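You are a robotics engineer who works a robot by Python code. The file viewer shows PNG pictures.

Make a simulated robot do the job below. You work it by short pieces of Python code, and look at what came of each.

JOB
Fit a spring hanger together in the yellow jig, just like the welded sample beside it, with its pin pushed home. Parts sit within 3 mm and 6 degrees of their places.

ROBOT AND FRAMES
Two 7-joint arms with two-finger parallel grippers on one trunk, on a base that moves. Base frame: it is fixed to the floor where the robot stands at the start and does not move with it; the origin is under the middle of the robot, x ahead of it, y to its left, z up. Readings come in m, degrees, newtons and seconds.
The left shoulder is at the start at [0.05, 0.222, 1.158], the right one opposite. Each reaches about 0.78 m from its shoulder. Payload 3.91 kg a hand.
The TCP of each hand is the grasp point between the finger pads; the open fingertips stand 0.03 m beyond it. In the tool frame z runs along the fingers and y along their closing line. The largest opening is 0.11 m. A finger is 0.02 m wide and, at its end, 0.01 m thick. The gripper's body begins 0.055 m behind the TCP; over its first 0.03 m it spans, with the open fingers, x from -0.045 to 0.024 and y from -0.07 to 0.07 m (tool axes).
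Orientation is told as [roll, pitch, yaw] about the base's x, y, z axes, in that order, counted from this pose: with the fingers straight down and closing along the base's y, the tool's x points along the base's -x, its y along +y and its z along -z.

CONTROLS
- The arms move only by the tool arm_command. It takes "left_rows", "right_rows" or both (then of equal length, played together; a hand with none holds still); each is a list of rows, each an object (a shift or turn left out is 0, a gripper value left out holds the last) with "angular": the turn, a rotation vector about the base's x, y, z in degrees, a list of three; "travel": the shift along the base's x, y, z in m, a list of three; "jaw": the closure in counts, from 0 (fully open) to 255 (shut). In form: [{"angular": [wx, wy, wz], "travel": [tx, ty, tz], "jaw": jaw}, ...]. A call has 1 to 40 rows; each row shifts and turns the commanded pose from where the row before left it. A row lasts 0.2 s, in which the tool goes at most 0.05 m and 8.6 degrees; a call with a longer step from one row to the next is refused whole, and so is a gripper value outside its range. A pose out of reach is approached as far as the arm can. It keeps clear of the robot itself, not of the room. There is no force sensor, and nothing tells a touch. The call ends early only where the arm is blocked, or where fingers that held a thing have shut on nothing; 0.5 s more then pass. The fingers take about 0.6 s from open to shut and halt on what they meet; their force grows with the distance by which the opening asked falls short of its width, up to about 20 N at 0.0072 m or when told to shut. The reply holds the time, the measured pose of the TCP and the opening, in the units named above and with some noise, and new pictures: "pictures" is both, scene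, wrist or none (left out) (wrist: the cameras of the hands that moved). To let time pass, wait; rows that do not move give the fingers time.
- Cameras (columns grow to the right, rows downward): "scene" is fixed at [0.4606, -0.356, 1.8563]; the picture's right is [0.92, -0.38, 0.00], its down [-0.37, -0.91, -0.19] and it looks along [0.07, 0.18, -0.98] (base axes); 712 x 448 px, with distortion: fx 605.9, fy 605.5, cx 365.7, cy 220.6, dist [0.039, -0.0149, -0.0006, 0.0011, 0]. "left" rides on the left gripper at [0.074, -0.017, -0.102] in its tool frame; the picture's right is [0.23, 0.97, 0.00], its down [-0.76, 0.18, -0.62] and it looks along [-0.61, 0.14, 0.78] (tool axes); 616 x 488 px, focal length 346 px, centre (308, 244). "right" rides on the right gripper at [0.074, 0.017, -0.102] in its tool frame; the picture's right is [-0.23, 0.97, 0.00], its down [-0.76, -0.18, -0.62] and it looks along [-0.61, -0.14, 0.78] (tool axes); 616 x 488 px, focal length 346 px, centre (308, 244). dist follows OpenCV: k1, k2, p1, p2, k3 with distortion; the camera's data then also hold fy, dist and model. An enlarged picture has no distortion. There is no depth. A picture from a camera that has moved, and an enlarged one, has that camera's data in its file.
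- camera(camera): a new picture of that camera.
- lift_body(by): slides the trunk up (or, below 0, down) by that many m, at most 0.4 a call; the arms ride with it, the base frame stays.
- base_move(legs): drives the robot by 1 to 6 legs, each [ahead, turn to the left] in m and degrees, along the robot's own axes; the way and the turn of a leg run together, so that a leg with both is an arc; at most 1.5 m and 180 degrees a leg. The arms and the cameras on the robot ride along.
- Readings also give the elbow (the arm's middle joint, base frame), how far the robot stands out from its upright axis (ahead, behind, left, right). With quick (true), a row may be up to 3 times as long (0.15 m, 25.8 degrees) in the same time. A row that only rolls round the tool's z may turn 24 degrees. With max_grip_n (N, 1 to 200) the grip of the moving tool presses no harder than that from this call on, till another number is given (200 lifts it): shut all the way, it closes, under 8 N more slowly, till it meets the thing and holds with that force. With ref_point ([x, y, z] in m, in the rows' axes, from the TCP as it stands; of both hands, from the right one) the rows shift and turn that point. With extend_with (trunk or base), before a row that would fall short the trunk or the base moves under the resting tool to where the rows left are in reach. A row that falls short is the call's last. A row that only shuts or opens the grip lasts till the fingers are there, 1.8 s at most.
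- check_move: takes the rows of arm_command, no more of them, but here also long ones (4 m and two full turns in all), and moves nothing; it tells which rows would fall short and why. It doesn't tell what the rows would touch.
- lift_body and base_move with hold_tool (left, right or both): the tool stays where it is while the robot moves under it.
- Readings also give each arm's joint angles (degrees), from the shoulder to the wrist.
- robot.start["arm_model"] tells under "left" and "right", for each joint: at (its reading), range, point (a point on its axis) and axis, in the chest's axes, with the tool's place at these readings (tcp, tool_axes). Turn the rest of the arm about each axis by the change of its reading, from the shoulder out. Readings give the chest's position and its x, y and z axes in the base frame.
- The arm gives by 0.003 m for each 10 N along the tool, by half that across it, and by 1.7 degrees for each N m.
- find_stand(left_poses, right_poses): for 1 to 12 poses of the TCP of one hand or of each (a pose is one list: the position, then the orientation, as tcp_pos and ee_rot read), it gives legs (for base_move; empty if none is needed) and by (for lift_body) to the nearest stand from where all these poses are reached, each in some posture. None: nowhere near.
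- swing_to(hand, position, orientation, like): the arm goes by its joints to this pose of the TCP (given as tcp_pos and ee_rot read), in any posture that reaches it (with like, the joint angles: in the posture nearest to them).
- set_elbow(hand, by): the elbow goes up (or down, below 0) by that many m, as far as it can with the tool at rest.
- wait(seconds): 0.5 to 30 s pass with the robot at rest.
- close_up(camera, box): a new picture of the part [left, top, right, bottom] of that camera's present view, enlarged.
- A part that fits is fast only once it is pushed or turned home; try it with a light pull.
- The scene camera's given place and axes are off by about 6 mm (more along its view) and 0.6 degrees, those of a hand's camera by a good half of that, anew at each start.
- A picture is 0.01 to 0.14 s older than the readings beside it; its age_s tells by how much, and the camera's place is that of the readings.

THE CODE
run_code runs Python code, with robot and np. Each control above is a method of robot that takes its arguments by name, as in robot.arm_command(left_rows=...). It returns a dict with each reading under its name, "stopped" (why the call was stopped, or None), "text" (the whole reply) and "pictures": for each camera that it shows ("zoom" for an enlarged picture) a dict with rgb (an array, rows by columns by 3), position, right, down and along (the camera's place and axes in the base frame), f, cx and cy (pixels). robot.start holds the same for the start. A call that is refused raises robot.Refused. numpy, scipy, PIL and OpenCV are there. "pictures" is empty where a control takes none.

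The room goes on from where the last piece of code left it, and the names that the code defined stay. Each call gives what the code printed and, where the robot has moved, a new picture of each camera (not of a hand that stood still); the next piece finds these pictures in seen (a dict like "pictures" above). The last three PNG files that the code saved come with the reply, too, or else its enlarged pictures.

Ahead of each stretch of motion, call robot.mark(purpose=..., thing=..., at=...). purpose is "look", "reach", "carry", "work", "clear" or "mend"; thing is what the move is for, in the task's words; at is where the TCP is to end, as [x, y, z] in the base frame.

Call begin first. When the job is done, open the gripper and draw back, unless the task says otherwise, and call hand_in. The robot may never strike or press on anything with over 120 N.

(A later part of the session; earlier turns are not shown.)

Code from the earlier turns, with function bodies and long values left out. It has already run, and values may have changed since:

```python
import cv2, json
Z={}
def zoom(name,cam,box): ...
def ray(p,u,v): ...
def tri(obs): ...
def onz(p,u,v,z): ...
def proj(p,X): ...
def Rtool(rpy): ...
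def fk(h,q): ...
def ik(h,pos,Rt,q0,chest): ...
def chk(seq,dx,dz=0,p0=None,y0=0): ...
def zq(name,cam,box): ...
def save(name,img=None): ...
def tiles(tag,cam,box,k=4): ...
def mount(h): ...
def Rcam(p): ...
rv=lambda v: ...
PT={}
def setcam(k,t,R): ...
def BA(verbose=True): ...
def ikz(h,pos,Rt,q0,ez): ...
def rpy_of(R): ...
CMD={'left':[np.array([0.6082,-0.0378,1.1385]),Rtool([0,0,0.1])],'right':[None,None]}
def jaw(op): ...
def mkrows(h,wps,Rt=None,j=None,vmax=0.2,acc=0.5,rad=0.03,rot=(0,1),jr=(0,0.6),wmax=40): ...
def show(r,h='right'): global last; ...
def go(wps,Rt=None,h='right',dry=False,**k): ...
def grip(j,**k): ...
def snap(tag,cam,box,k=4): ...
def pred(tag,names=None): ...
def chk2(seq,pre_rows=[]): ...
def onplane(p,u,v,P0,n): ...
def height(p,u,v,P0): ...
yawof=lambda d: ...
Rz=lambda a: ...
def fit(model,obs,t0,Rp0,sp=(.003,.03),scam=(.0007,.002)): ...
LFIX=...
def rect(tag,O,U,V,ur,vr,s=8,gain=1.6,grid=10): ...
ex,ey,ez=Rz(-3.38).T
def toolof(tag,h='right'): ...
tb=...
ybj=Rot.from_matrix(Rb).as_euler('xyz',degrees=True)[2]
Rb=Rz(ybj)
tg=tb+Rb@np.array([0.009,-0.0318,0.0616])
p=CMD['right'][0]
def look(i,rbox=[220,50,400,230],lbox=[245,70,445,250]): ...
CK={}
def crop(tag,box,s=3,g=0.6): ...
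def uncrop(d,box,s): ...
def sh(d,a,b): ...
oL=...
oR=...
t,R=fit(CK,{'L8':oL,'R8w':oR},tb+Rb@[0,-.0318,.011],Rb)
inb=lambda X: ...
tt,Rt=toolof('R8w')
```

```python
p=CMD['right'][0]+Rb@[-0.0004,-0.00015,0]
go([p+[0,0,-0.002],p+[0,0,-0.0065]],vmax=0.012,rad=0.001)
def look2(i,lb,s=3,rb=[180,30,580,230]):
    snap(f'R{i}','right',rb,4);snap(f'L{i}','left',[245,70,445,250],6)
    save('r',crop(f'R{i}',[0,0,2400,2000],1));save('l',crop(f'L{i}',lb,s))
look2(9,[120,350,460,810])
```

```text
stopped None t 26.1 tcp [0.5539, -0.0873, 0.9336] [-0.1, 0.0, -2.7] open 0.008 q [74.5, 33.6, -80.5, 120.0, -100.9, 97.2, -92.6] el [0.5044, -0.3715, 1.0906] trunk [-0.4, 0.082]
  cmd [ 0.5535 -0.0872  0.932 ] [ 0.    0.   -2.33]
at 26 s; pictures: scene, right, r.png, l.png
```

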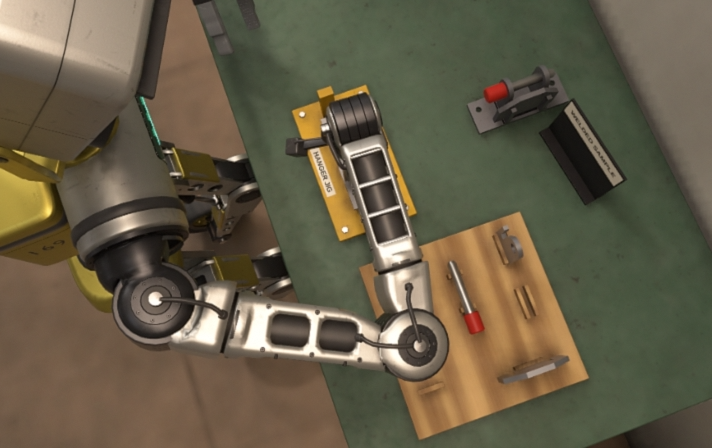

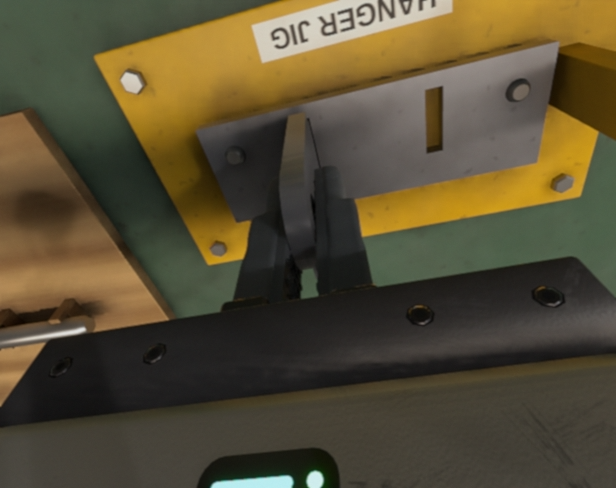

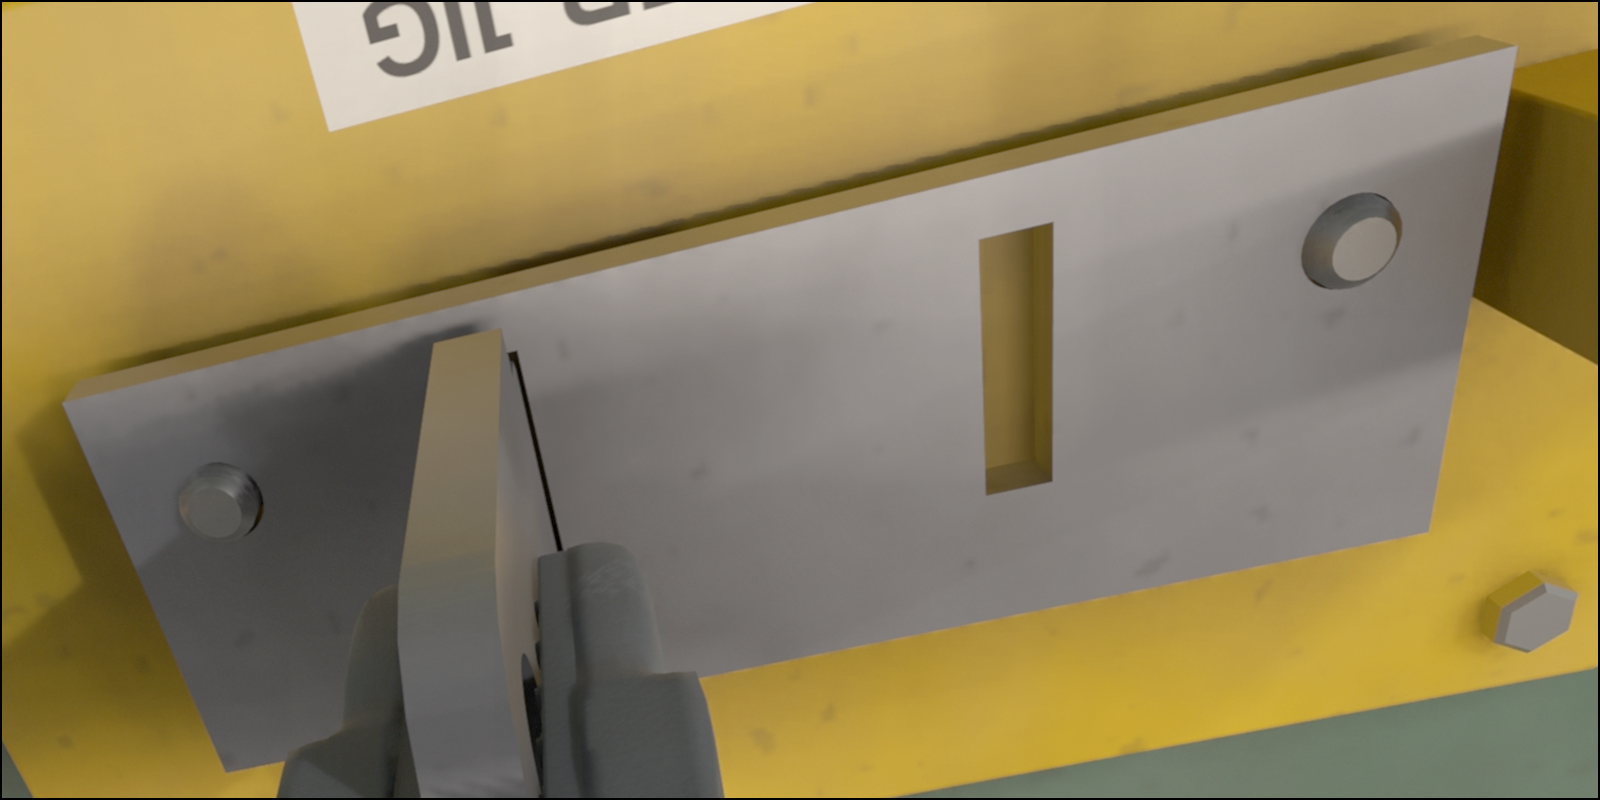

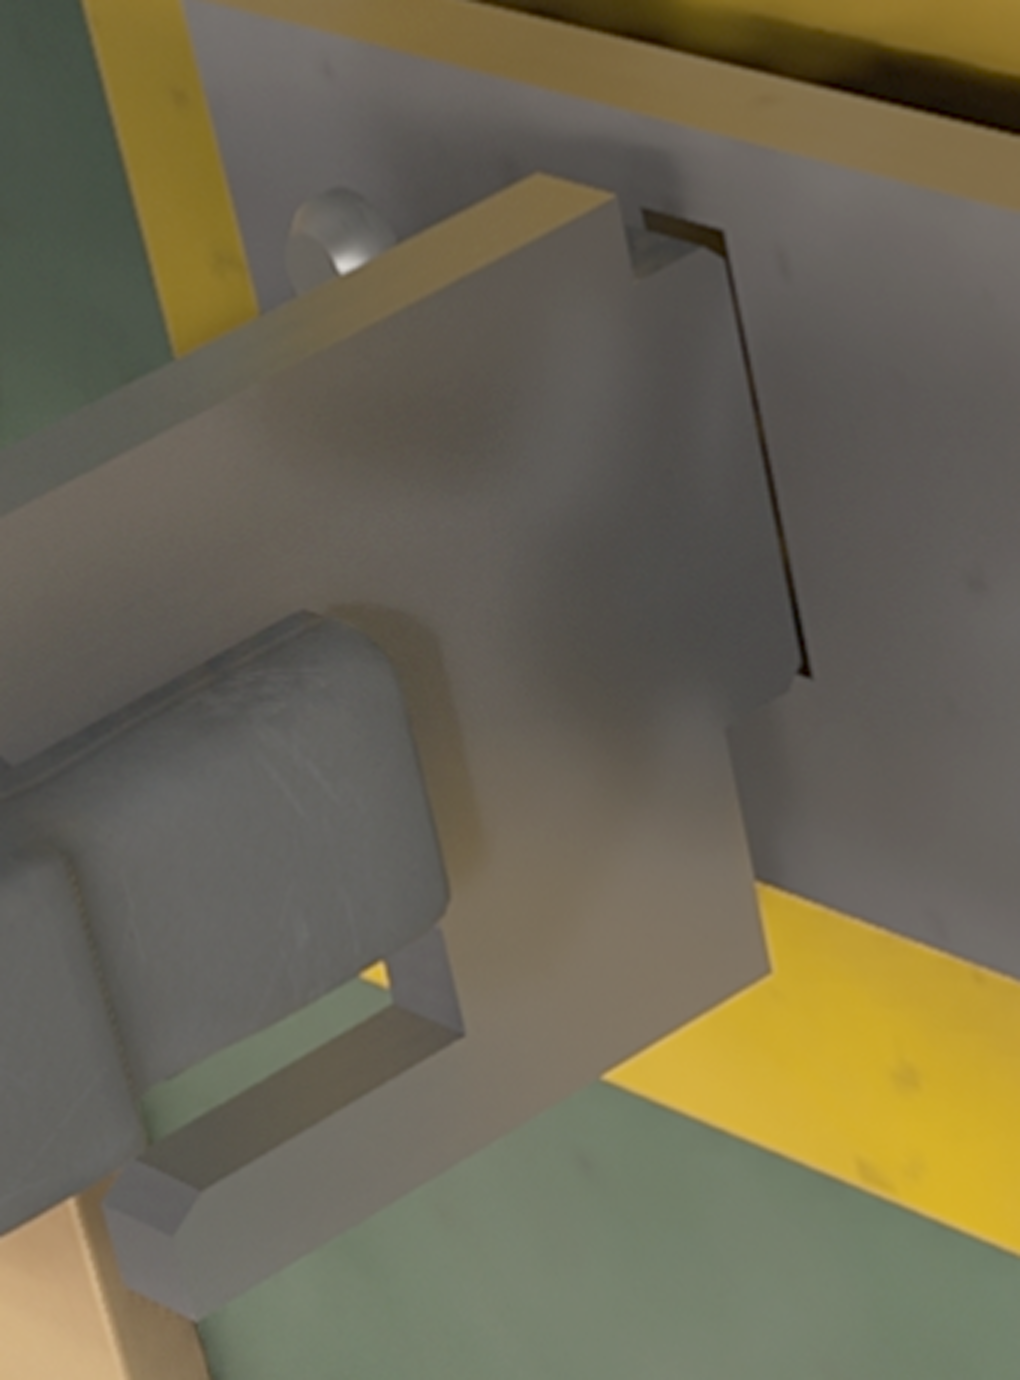

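```python
oL=uncrop(dict(bbp=(616,196),bbm=(538,172),fbp=(773,972),n2p=(465,1036),n2m=(392,1005),htp=(195,1320),hip=(172,1235),him=(103,1204),Js21=(723,231),Js22=(813,679),Js24=(641,208)),[120,350],3)
oL.update(sh(LFIX,.6,-.6))
oR=dict(bbp=(501,329),bbm=(434,343),btp=(495.3,554.7),btm=(399.3,576.7),Jb1=(1517,46),Jb2=(1428,531),Jb3=(226,772),Jb4=(63,404),Js11=(1054,222),Js12=(1052,481),Js13=(986,495),Js14=(979,239),Js21=(516,351),l3=(330,132))
t,R=fit(CK,{'L9':oL,'R9':oR},tb+Rb@[0,-.0318,.007],Rb);print(inb(t))
for u,v in((501,329),(434,343)): print('bb',inb(onz('R9',u,v,t[2])))
tt,Rt=toolof('R9');print(tt,rpy_of(Rt))
```

```text
L9 rms 0.56 cam [-0.   0.2 -0.   2.1  0.1  1. ] []
R9 rms 0.8 cam [-0.1 -1.   0.9 -0.4  1.2 -2.5] []
pose [ 0.5461 -0.0872  0.8727] [-0.36 -0.93 -2.19] sd [0.12 0.14 0.19 2.03 2.15 4.94]
[  1.18 -32.33   7.45]
bb [-15.2  -28.33   7.45]
bb [-15.45 -36.31   7.45]
[ 0.5534 -0.0874  0.9344] [-0.1652  0.0875 -2.8184]
at 26 s; pictures: none, as the robot has not moved
```

```python
robot.mark(purpose='work',thing='side plate of the hanger',at=tg.tolist())
p=CMD['right'][0]+Rb@[-0.0007,0.0011,0.0003]
go([p],vmax=0.003)
look2(10,[120,350,460,810])
```

```text
stopped None t 27.2 tcp [0.5531, -0.0878, 0.9335] [-0.3, 0.0, -2.6] open 0.008 q [74.5, 33.3, -80.6, 120.0, -101.0, 97.3, -92.3] el [0.5078, -0.3698, 1.091] trunk [-0.4, 0.082]
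  cmd [ 0.5529 -0.086   0.9323] [ 0.    0.   -2.33]
at 27 s; pictures: scene, r.png, l.png
```

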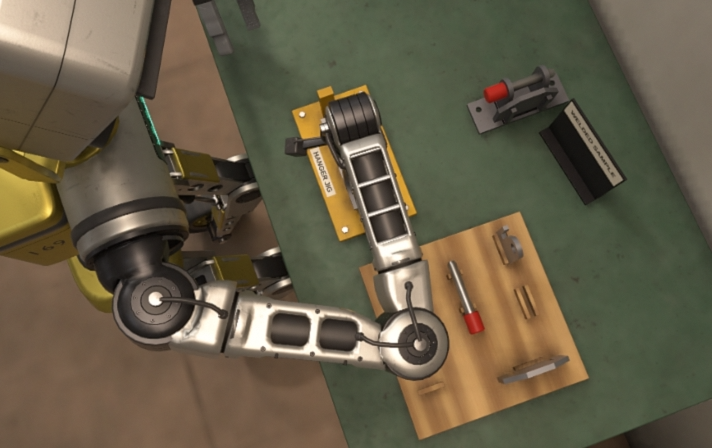

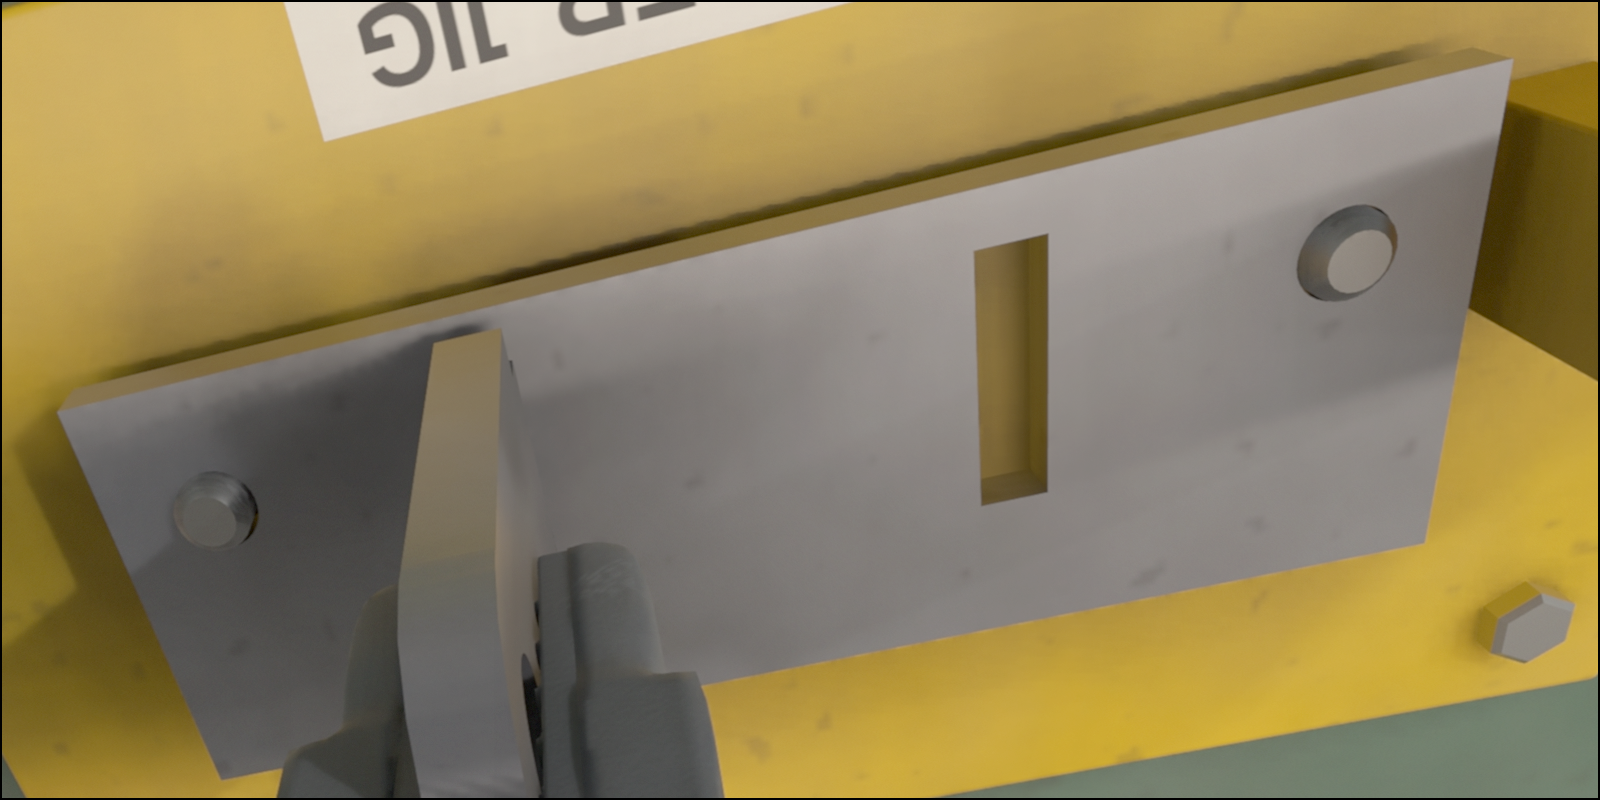

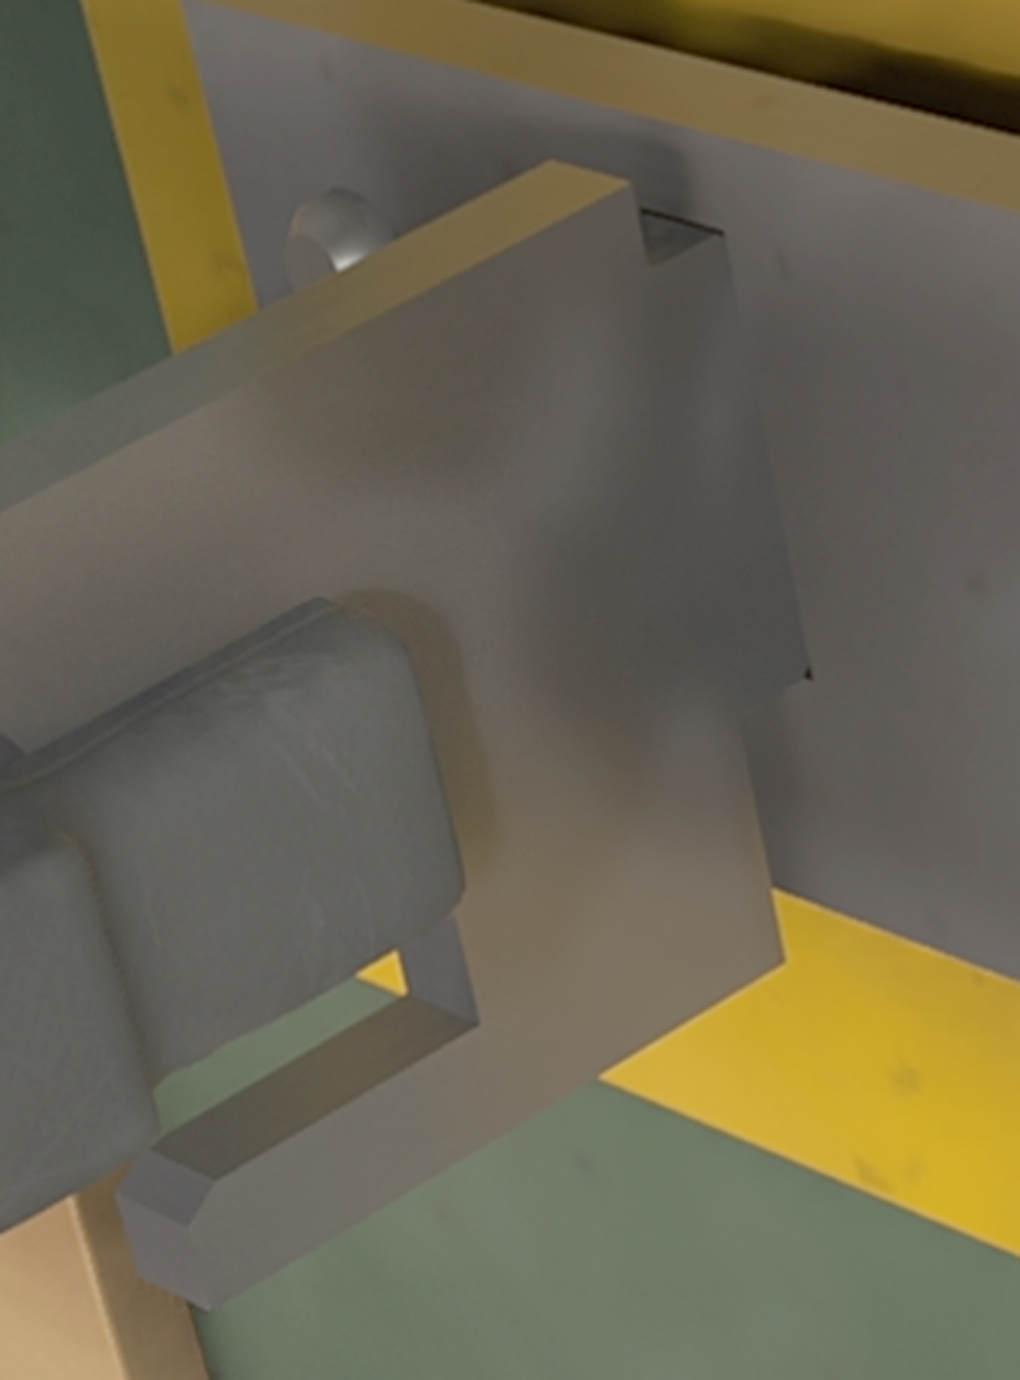

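```python
oL=uncrop(dict(bbp=(630,183),bbm=(552,159),fbp=(786,961),n2p=(479,1025),n2m=(406,994),htp=(210,1310),hip=(187,1226),him=(117,1193),Js21=(723,232),Js22=(812,680),Js24=(641,209)),[120,350],3)
oL.update(sh(LFIX,.4,-.3))
oR=dict(bbp=(501,329),bbm=(434,343),btp=(495.3,554.7),btm=(399.3,576.7),Jb1=(1512,58),Jb2=(1425,542),Jb3=(222,780),Jb4=(58,412),Js11=(1049,233),Js12=(1047,491),Js13=(981,506),Js14=(974,251),Js21=(511,360),l3=(325,142))
t,R=fit(CK,{'L10':oL,'R10':oR},tb+Rb@[0,-.0318,.007],Rb);print(inb(t))
for u,v in((501,329),(434,343)): print('bb',inb(onz('R10',u,v,t[2])))
tt,Rt=toolof('R10');print(tt,rpy_of(Rt))
```

```text
L10 rms 0.57 cam [-0.1  0.2 -0.   2.1  0.1  1. ] []
R10 rms 0.97 cam [ 0.2 -0.1  0.7  0.   2.9 -2.6] [('Jb1', [2.0, -0.1])]
pose [ 0.5454 -0.0864  0.8719] [-0.52 -0.94 -2.19] sd [0.12 0.15 0.19 2.03 2.33 5.07]
[  0.4  -31.48   6.68]
bb [-15.98 -27.48   6.68]
bb [-16.22 -35.46   6.68]
[ 0.5527 -0.0863  0.9336] [-0.3168  0.0771 -2.7716]
at 27 s; pictures: none, as the robot has not moved
```

```python
p=CMD['right'][0]+Rb@[0,0,-0.008]
go([p],vmax=0.012)
look2(11,[120,350,460,810])
```

```text
stopped None t 28.6 tcp [0.5524, -0.086, 0.9262] [-0.2, -0.2, -2.7] open 0.008 q [73.7, 33.5, -81.2, 119.9, -102.1, 96.6, -92.5] el [0.5074, -0.37, 1.0899] trunk [-0.4, 0.082]
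  cmd [ 0.5529 -0.086   0.9243] [ 0.    0.   -2.33]
at 29 s; pictures: scene, right, r.png, l.png
```

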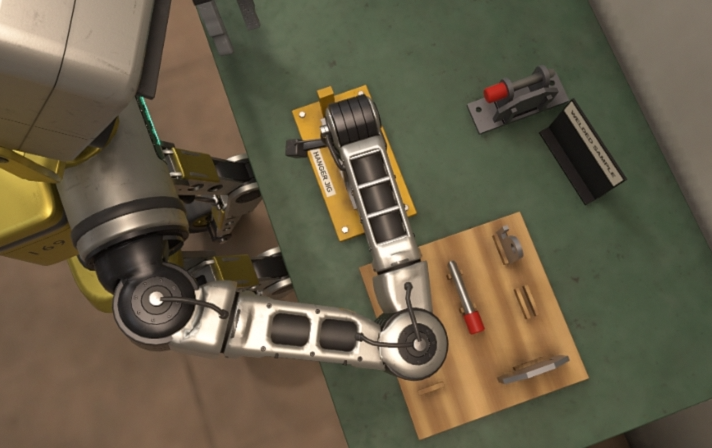

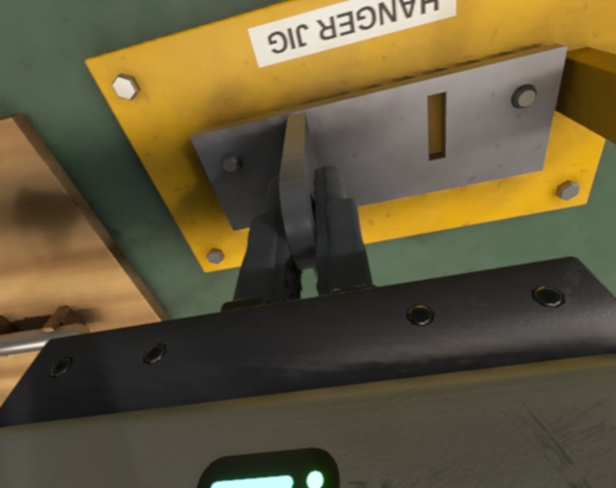

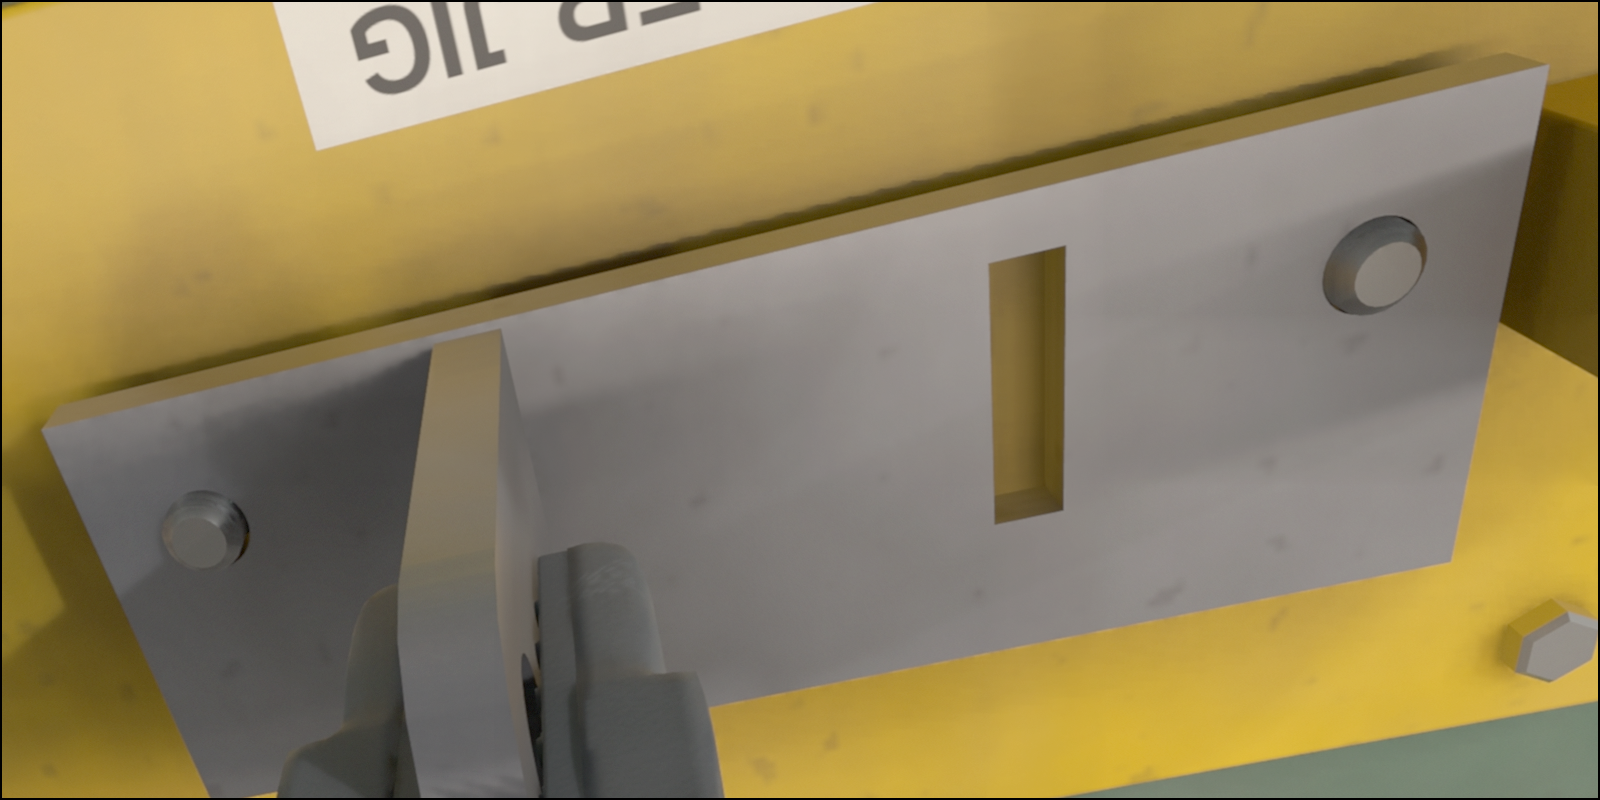

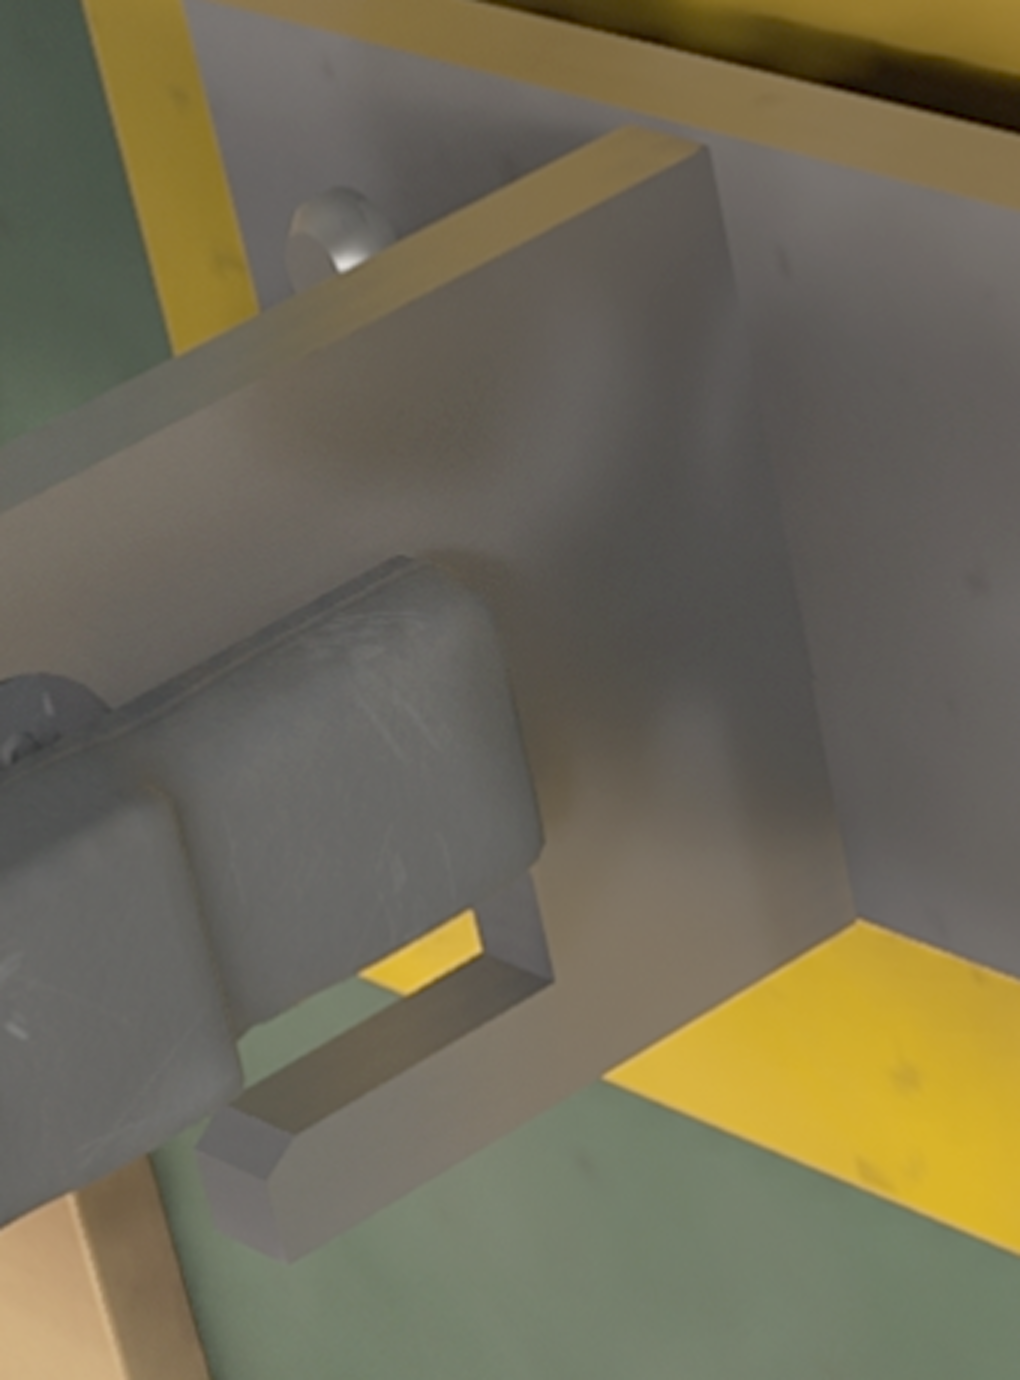

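```python
p=CMD['right'][0]
robot.mark(purpose='clear',thing='side plate of the hanger',at=[p[0],p[1],0.99])
grip(jaw(0.032))
g1=np.r_[(PT['horn1']-ey*0.029)[:2],0.918]
robot.mark(purpose='reach',thing='second side plate of the hanger',at=g1.tolist())
go([[p[0],p[1],1.012],[g1[0]-.02,g1[1]+.02,1.005],[g1[0],g1[1],0.982]],Rtool([0,0,-93.5]),rot=(0.19,0.97),rad=0.032)
snap('R12','right',[120,0,480,310],3);save('R12');snap('L12','left',[245,70,445,250],6);save('l',crop('L12',[0,0,1200,1080],1));pred('R12')
```

```text
stopped None t 29.3 tcp [0.5513, -0.0854, 0.9255] [-0.1, 0.0, -2.2] open 0.0321 q [73.6, 33.5, -81.3, 119.8, -102.1, 96.4, -92.9] el [0.5035, -0.3687, 1.0898] trunk [-0.4, 0.082]
  cmd [ 0.5529 -0.086   0.9243] [ 0.    0.   -2.33]
stopped None t 33.2 tcp [0.732, -0.2988, 0.9831] [0.0, 0.0, -93.6] open 0.0321 q [83.5, 46.9, -76.9, 78.0, -96.2, 97.1, -56.1] el [0.4742, -0.4245, 1.1389] trunk [-0.4, 0.082]
  cmd [ 0.7316 -0.2976  0.982 ] [  0.    0.  -93.5]
R12 {'horn1': (518, 276), 'horn2': (669, 888), 's13': (3, 815)}
at 33 s; pictures: scene, right, R12.png, l.png
```

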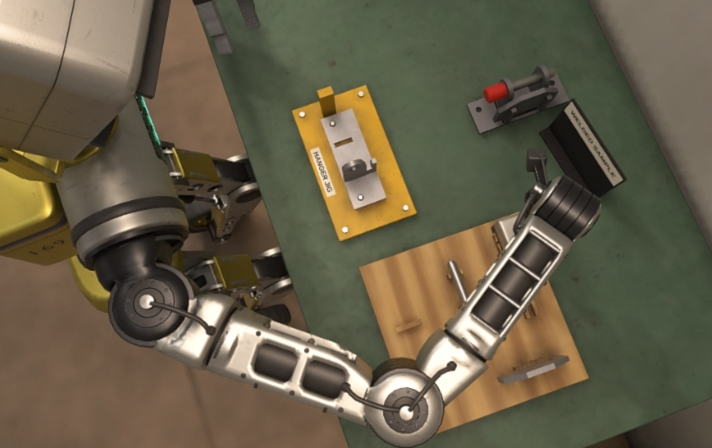

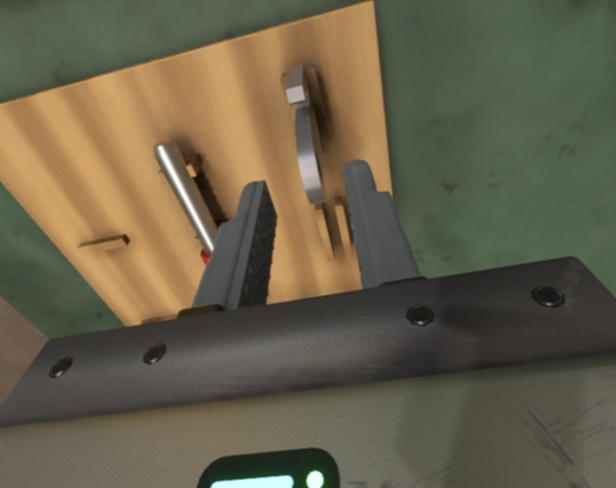

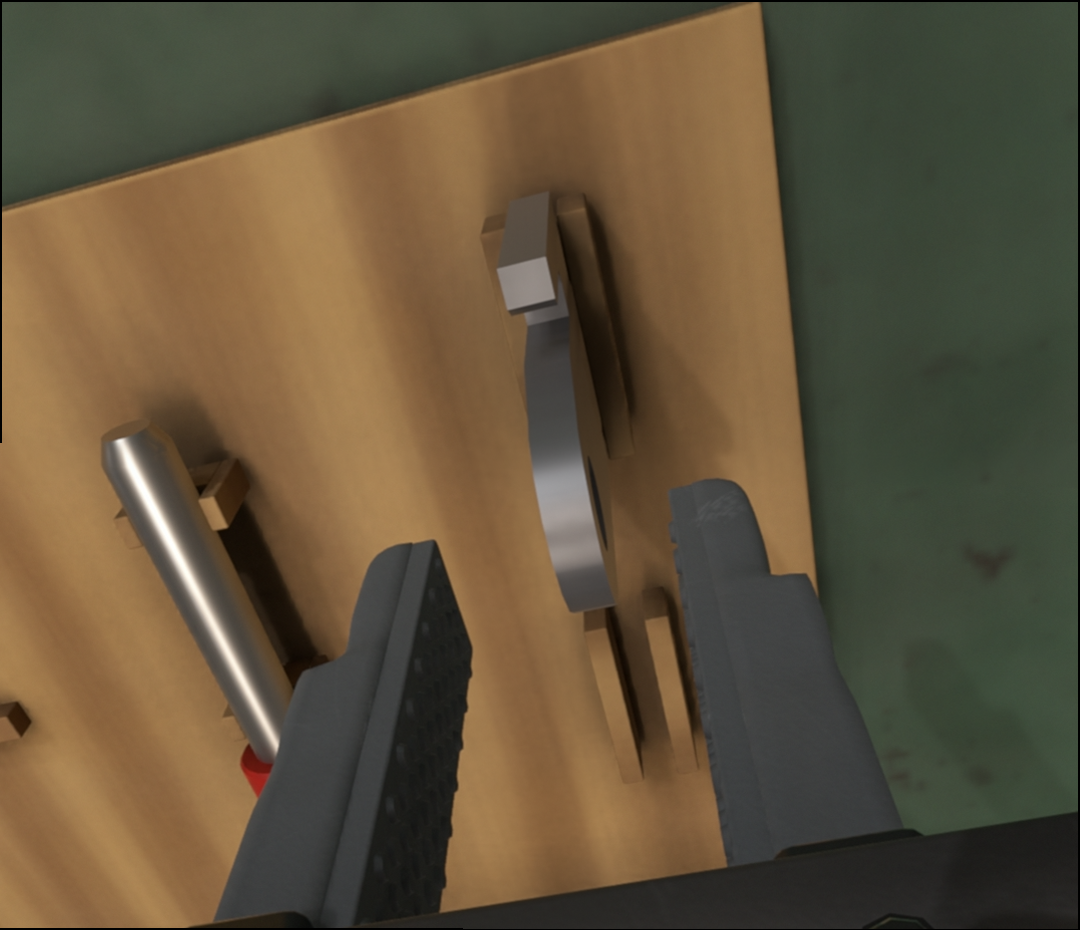

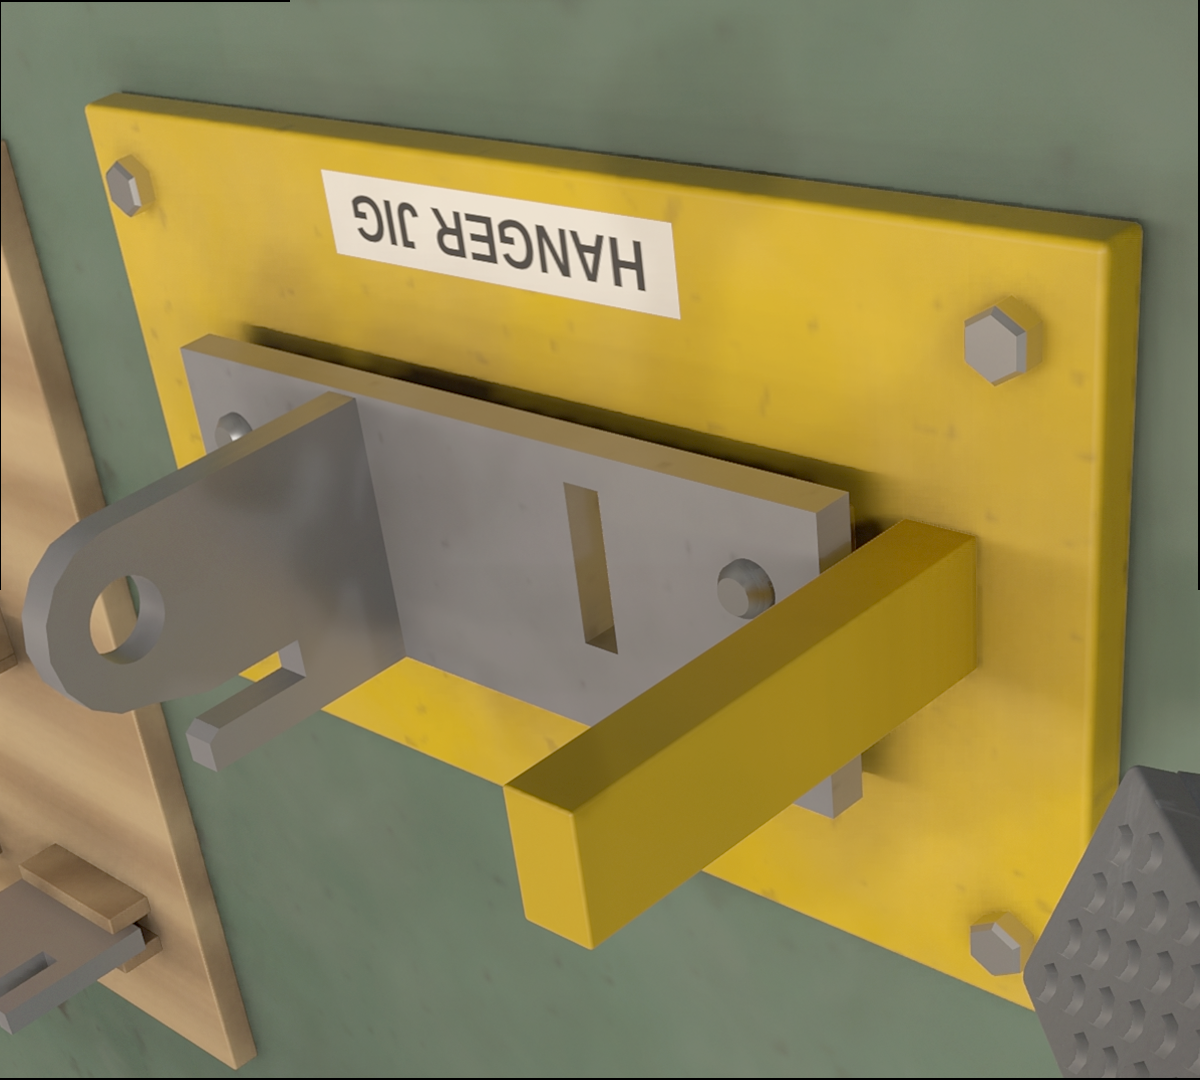

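```python
tt,Rt=toolof('R12');h=onz('R12',526,283,0.9085);rel=Rz(3.4)@(h-tt);print(tt,h,rel,Rz(3.4)@(onz('R12',530,196,0.8567)-tt))
p=CMD['right'][0]+ex*rel[0]+ey*0.001
go([[p[0],p[1],0.917]],Rtool([0,0,-93.3]),vmax=0.12)
grip(255)
snap('R13','right',[220,50,400,230],5);save('R13',crop('R13',[0,0,900,900],1));tt,Rt=toolof('R13');print(tt,rpy_of(Rt))
```

```text
[ 0.7322 -0.2992  0.9829] [ 0.7343 -0.27    0.9085] [ 0.0003  0.0293 -0.0744] [ 0.0005  0.0324 -0.1262]
stopped None t 34.7 tcp [0.7293, -0.2969, 0.9181] [0.2, 0.0, -93.3] open 0.0321 q [76.9, 46.4, -78.8, 77.5, -99.2, 89.5, -56.3] el [0.4693, -0.4255, 1.1119] trunk [-0.4, 0.082]
  cmd [ 0.732  -0.2966  0.917 ] [  0.    0.  -93.3]
stopped None t 35.3 tcp [0.7296, -0.2969, 0.9182] [0.3, 0.0, -93.4] open 0.0079 q [76.9, 46.4, -78.8, 77.5, -99.3, 89.4, -56.2] el [0.4693, -0.4255, 1.1119] trunk [-0.4, 0.082]
  cmd [ 0.732  -0.2966  0.917 ] [  0.    0.  -93.3]
[ 0.7312 -0.2962  0.9173] [  0.2458  -0.0896 -93.4585]
at 35 s; pictures: scene, right, R13.png
```

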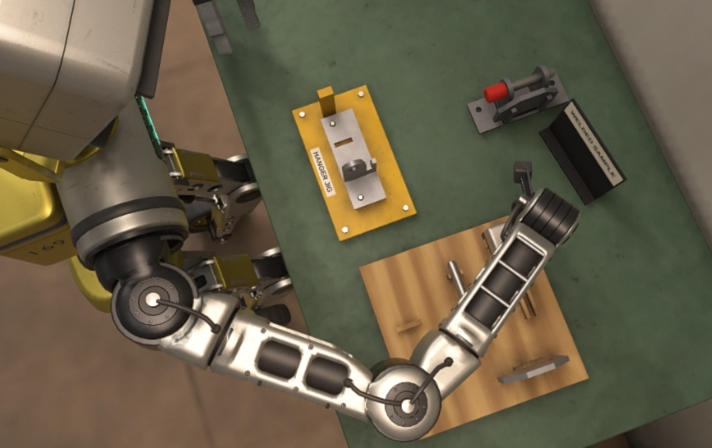

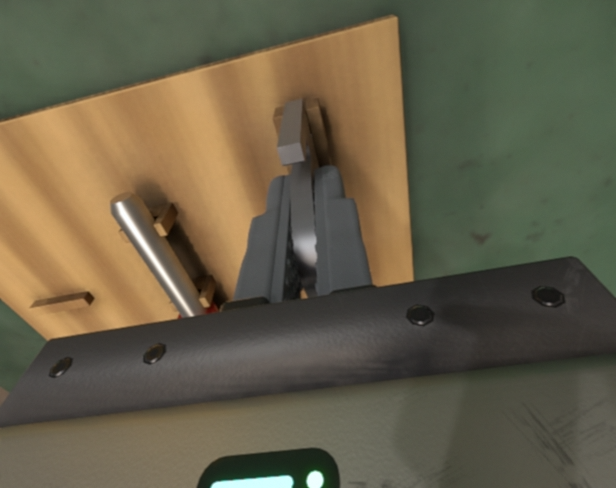

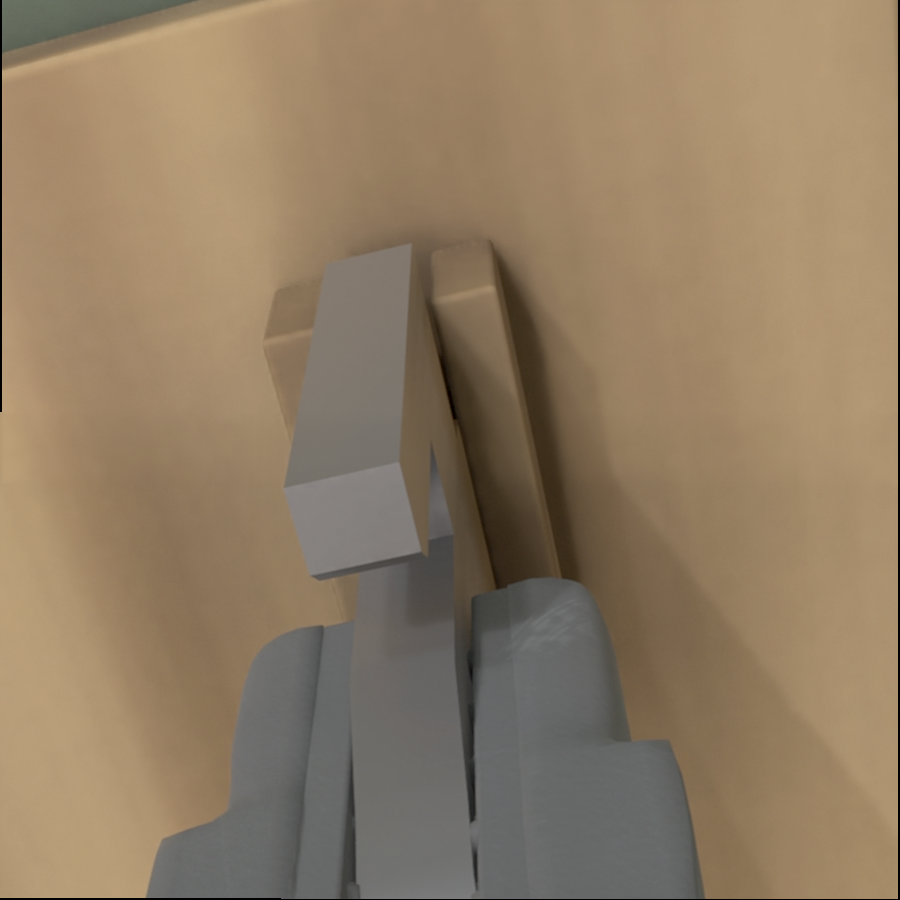

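```python
t,R=fit(CK,{'R13':dict(fbm=(412,243),fbp=(327,264),htm=(399,462),htp=(285,488),him=(422,552),hip=(311,575),n1m=(453,534))},np.r_[(PT['horn1']-ey*.0373)[:2],.8567],Rz(86.6),sp=(.002,.01),scam=(1e-5,1e-5))
tt,Rt=toolof('R13');off=R.T@(tt-t);print('tcp in cheek',off)
tg=tb+Rb@np.array([off[0]+0.0004,0.0318,0.0612])
robot.mark(purpose='carry',thing='second side plate of the hanger',at=tg.tolist())
p=CMD['right'][0];w=tg+Rb@[0.10,0,0]
go([[p[0],p[1],0.975],[w[0],w[1],0.975],[tg[0],tg[1],0.97],[tg[0],tg[1],0.9372]],Rtool([0,0,ybj-180+0.2]),rot=(0.1,0.75),rad=0.035)
look2(14,[290,400,690,900],rb=[60,20,560,260]);pred('R14')
```

```text
R13 rms 1.05 cam [ 0.  0.  0.  0.  0. -0.] [('him', [-0.2, -2.4])]
pose [ 0.7308 -0.307   0.8557] [-0.42  0.14 86.62] sd [0.19 0.17 0.63 2.03 1.59 4.55]
tcp in cheek [ 0.0106 -0.0002  0.0616]
stopped None t 39.6 tcp [0.5582, -0.024, 0.9366] [0.1, 0.0, 177.9] open 0.0077 q [75.2, 20.9, -81.1, 111.9, -101.7, 98.2, 91.2] el [0.5313, -0.3072, 1.0901] trunk [-0.4, 0.082]
  cmd [ 0.5586 -0.0236  0.9372] [  0.     0.   177.87]
R14 {'bA': (617, 891), 'bB': (272, 196), 'l1': (1001, 851), 'l2': (979, 774), 'l3': (1550, 666), 'l4': (1549, 751), 'pb3': (599, 550), 'pb4': (658, 688), 'ped1': (1838, 471), 'ped2': (1890, 115), 'ped3': (715, 698), 'ped4': (603, 417), 'peg1': (745, 670), 'peg2': (1814, 452), 'Jb1': (688, 773), 'Jb2': (527, 389), 'Jb3': (1996, 39), 'Jb4': (1900, 536), 'Jh1': (748, 654), 'Jh2': (1799, 437), 'Js11': (998, 669), 'Js12': (944, 450), 'Js13': (1008, 435), 'Js14': (1057, 658), 'Js21': (1459, 577), 'Js22': (1455, 336), 'Js23': (1526, 320), 'Js24': (1523, 564)}
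at 40 s; pictures: scene, right, r.png, l.png
```

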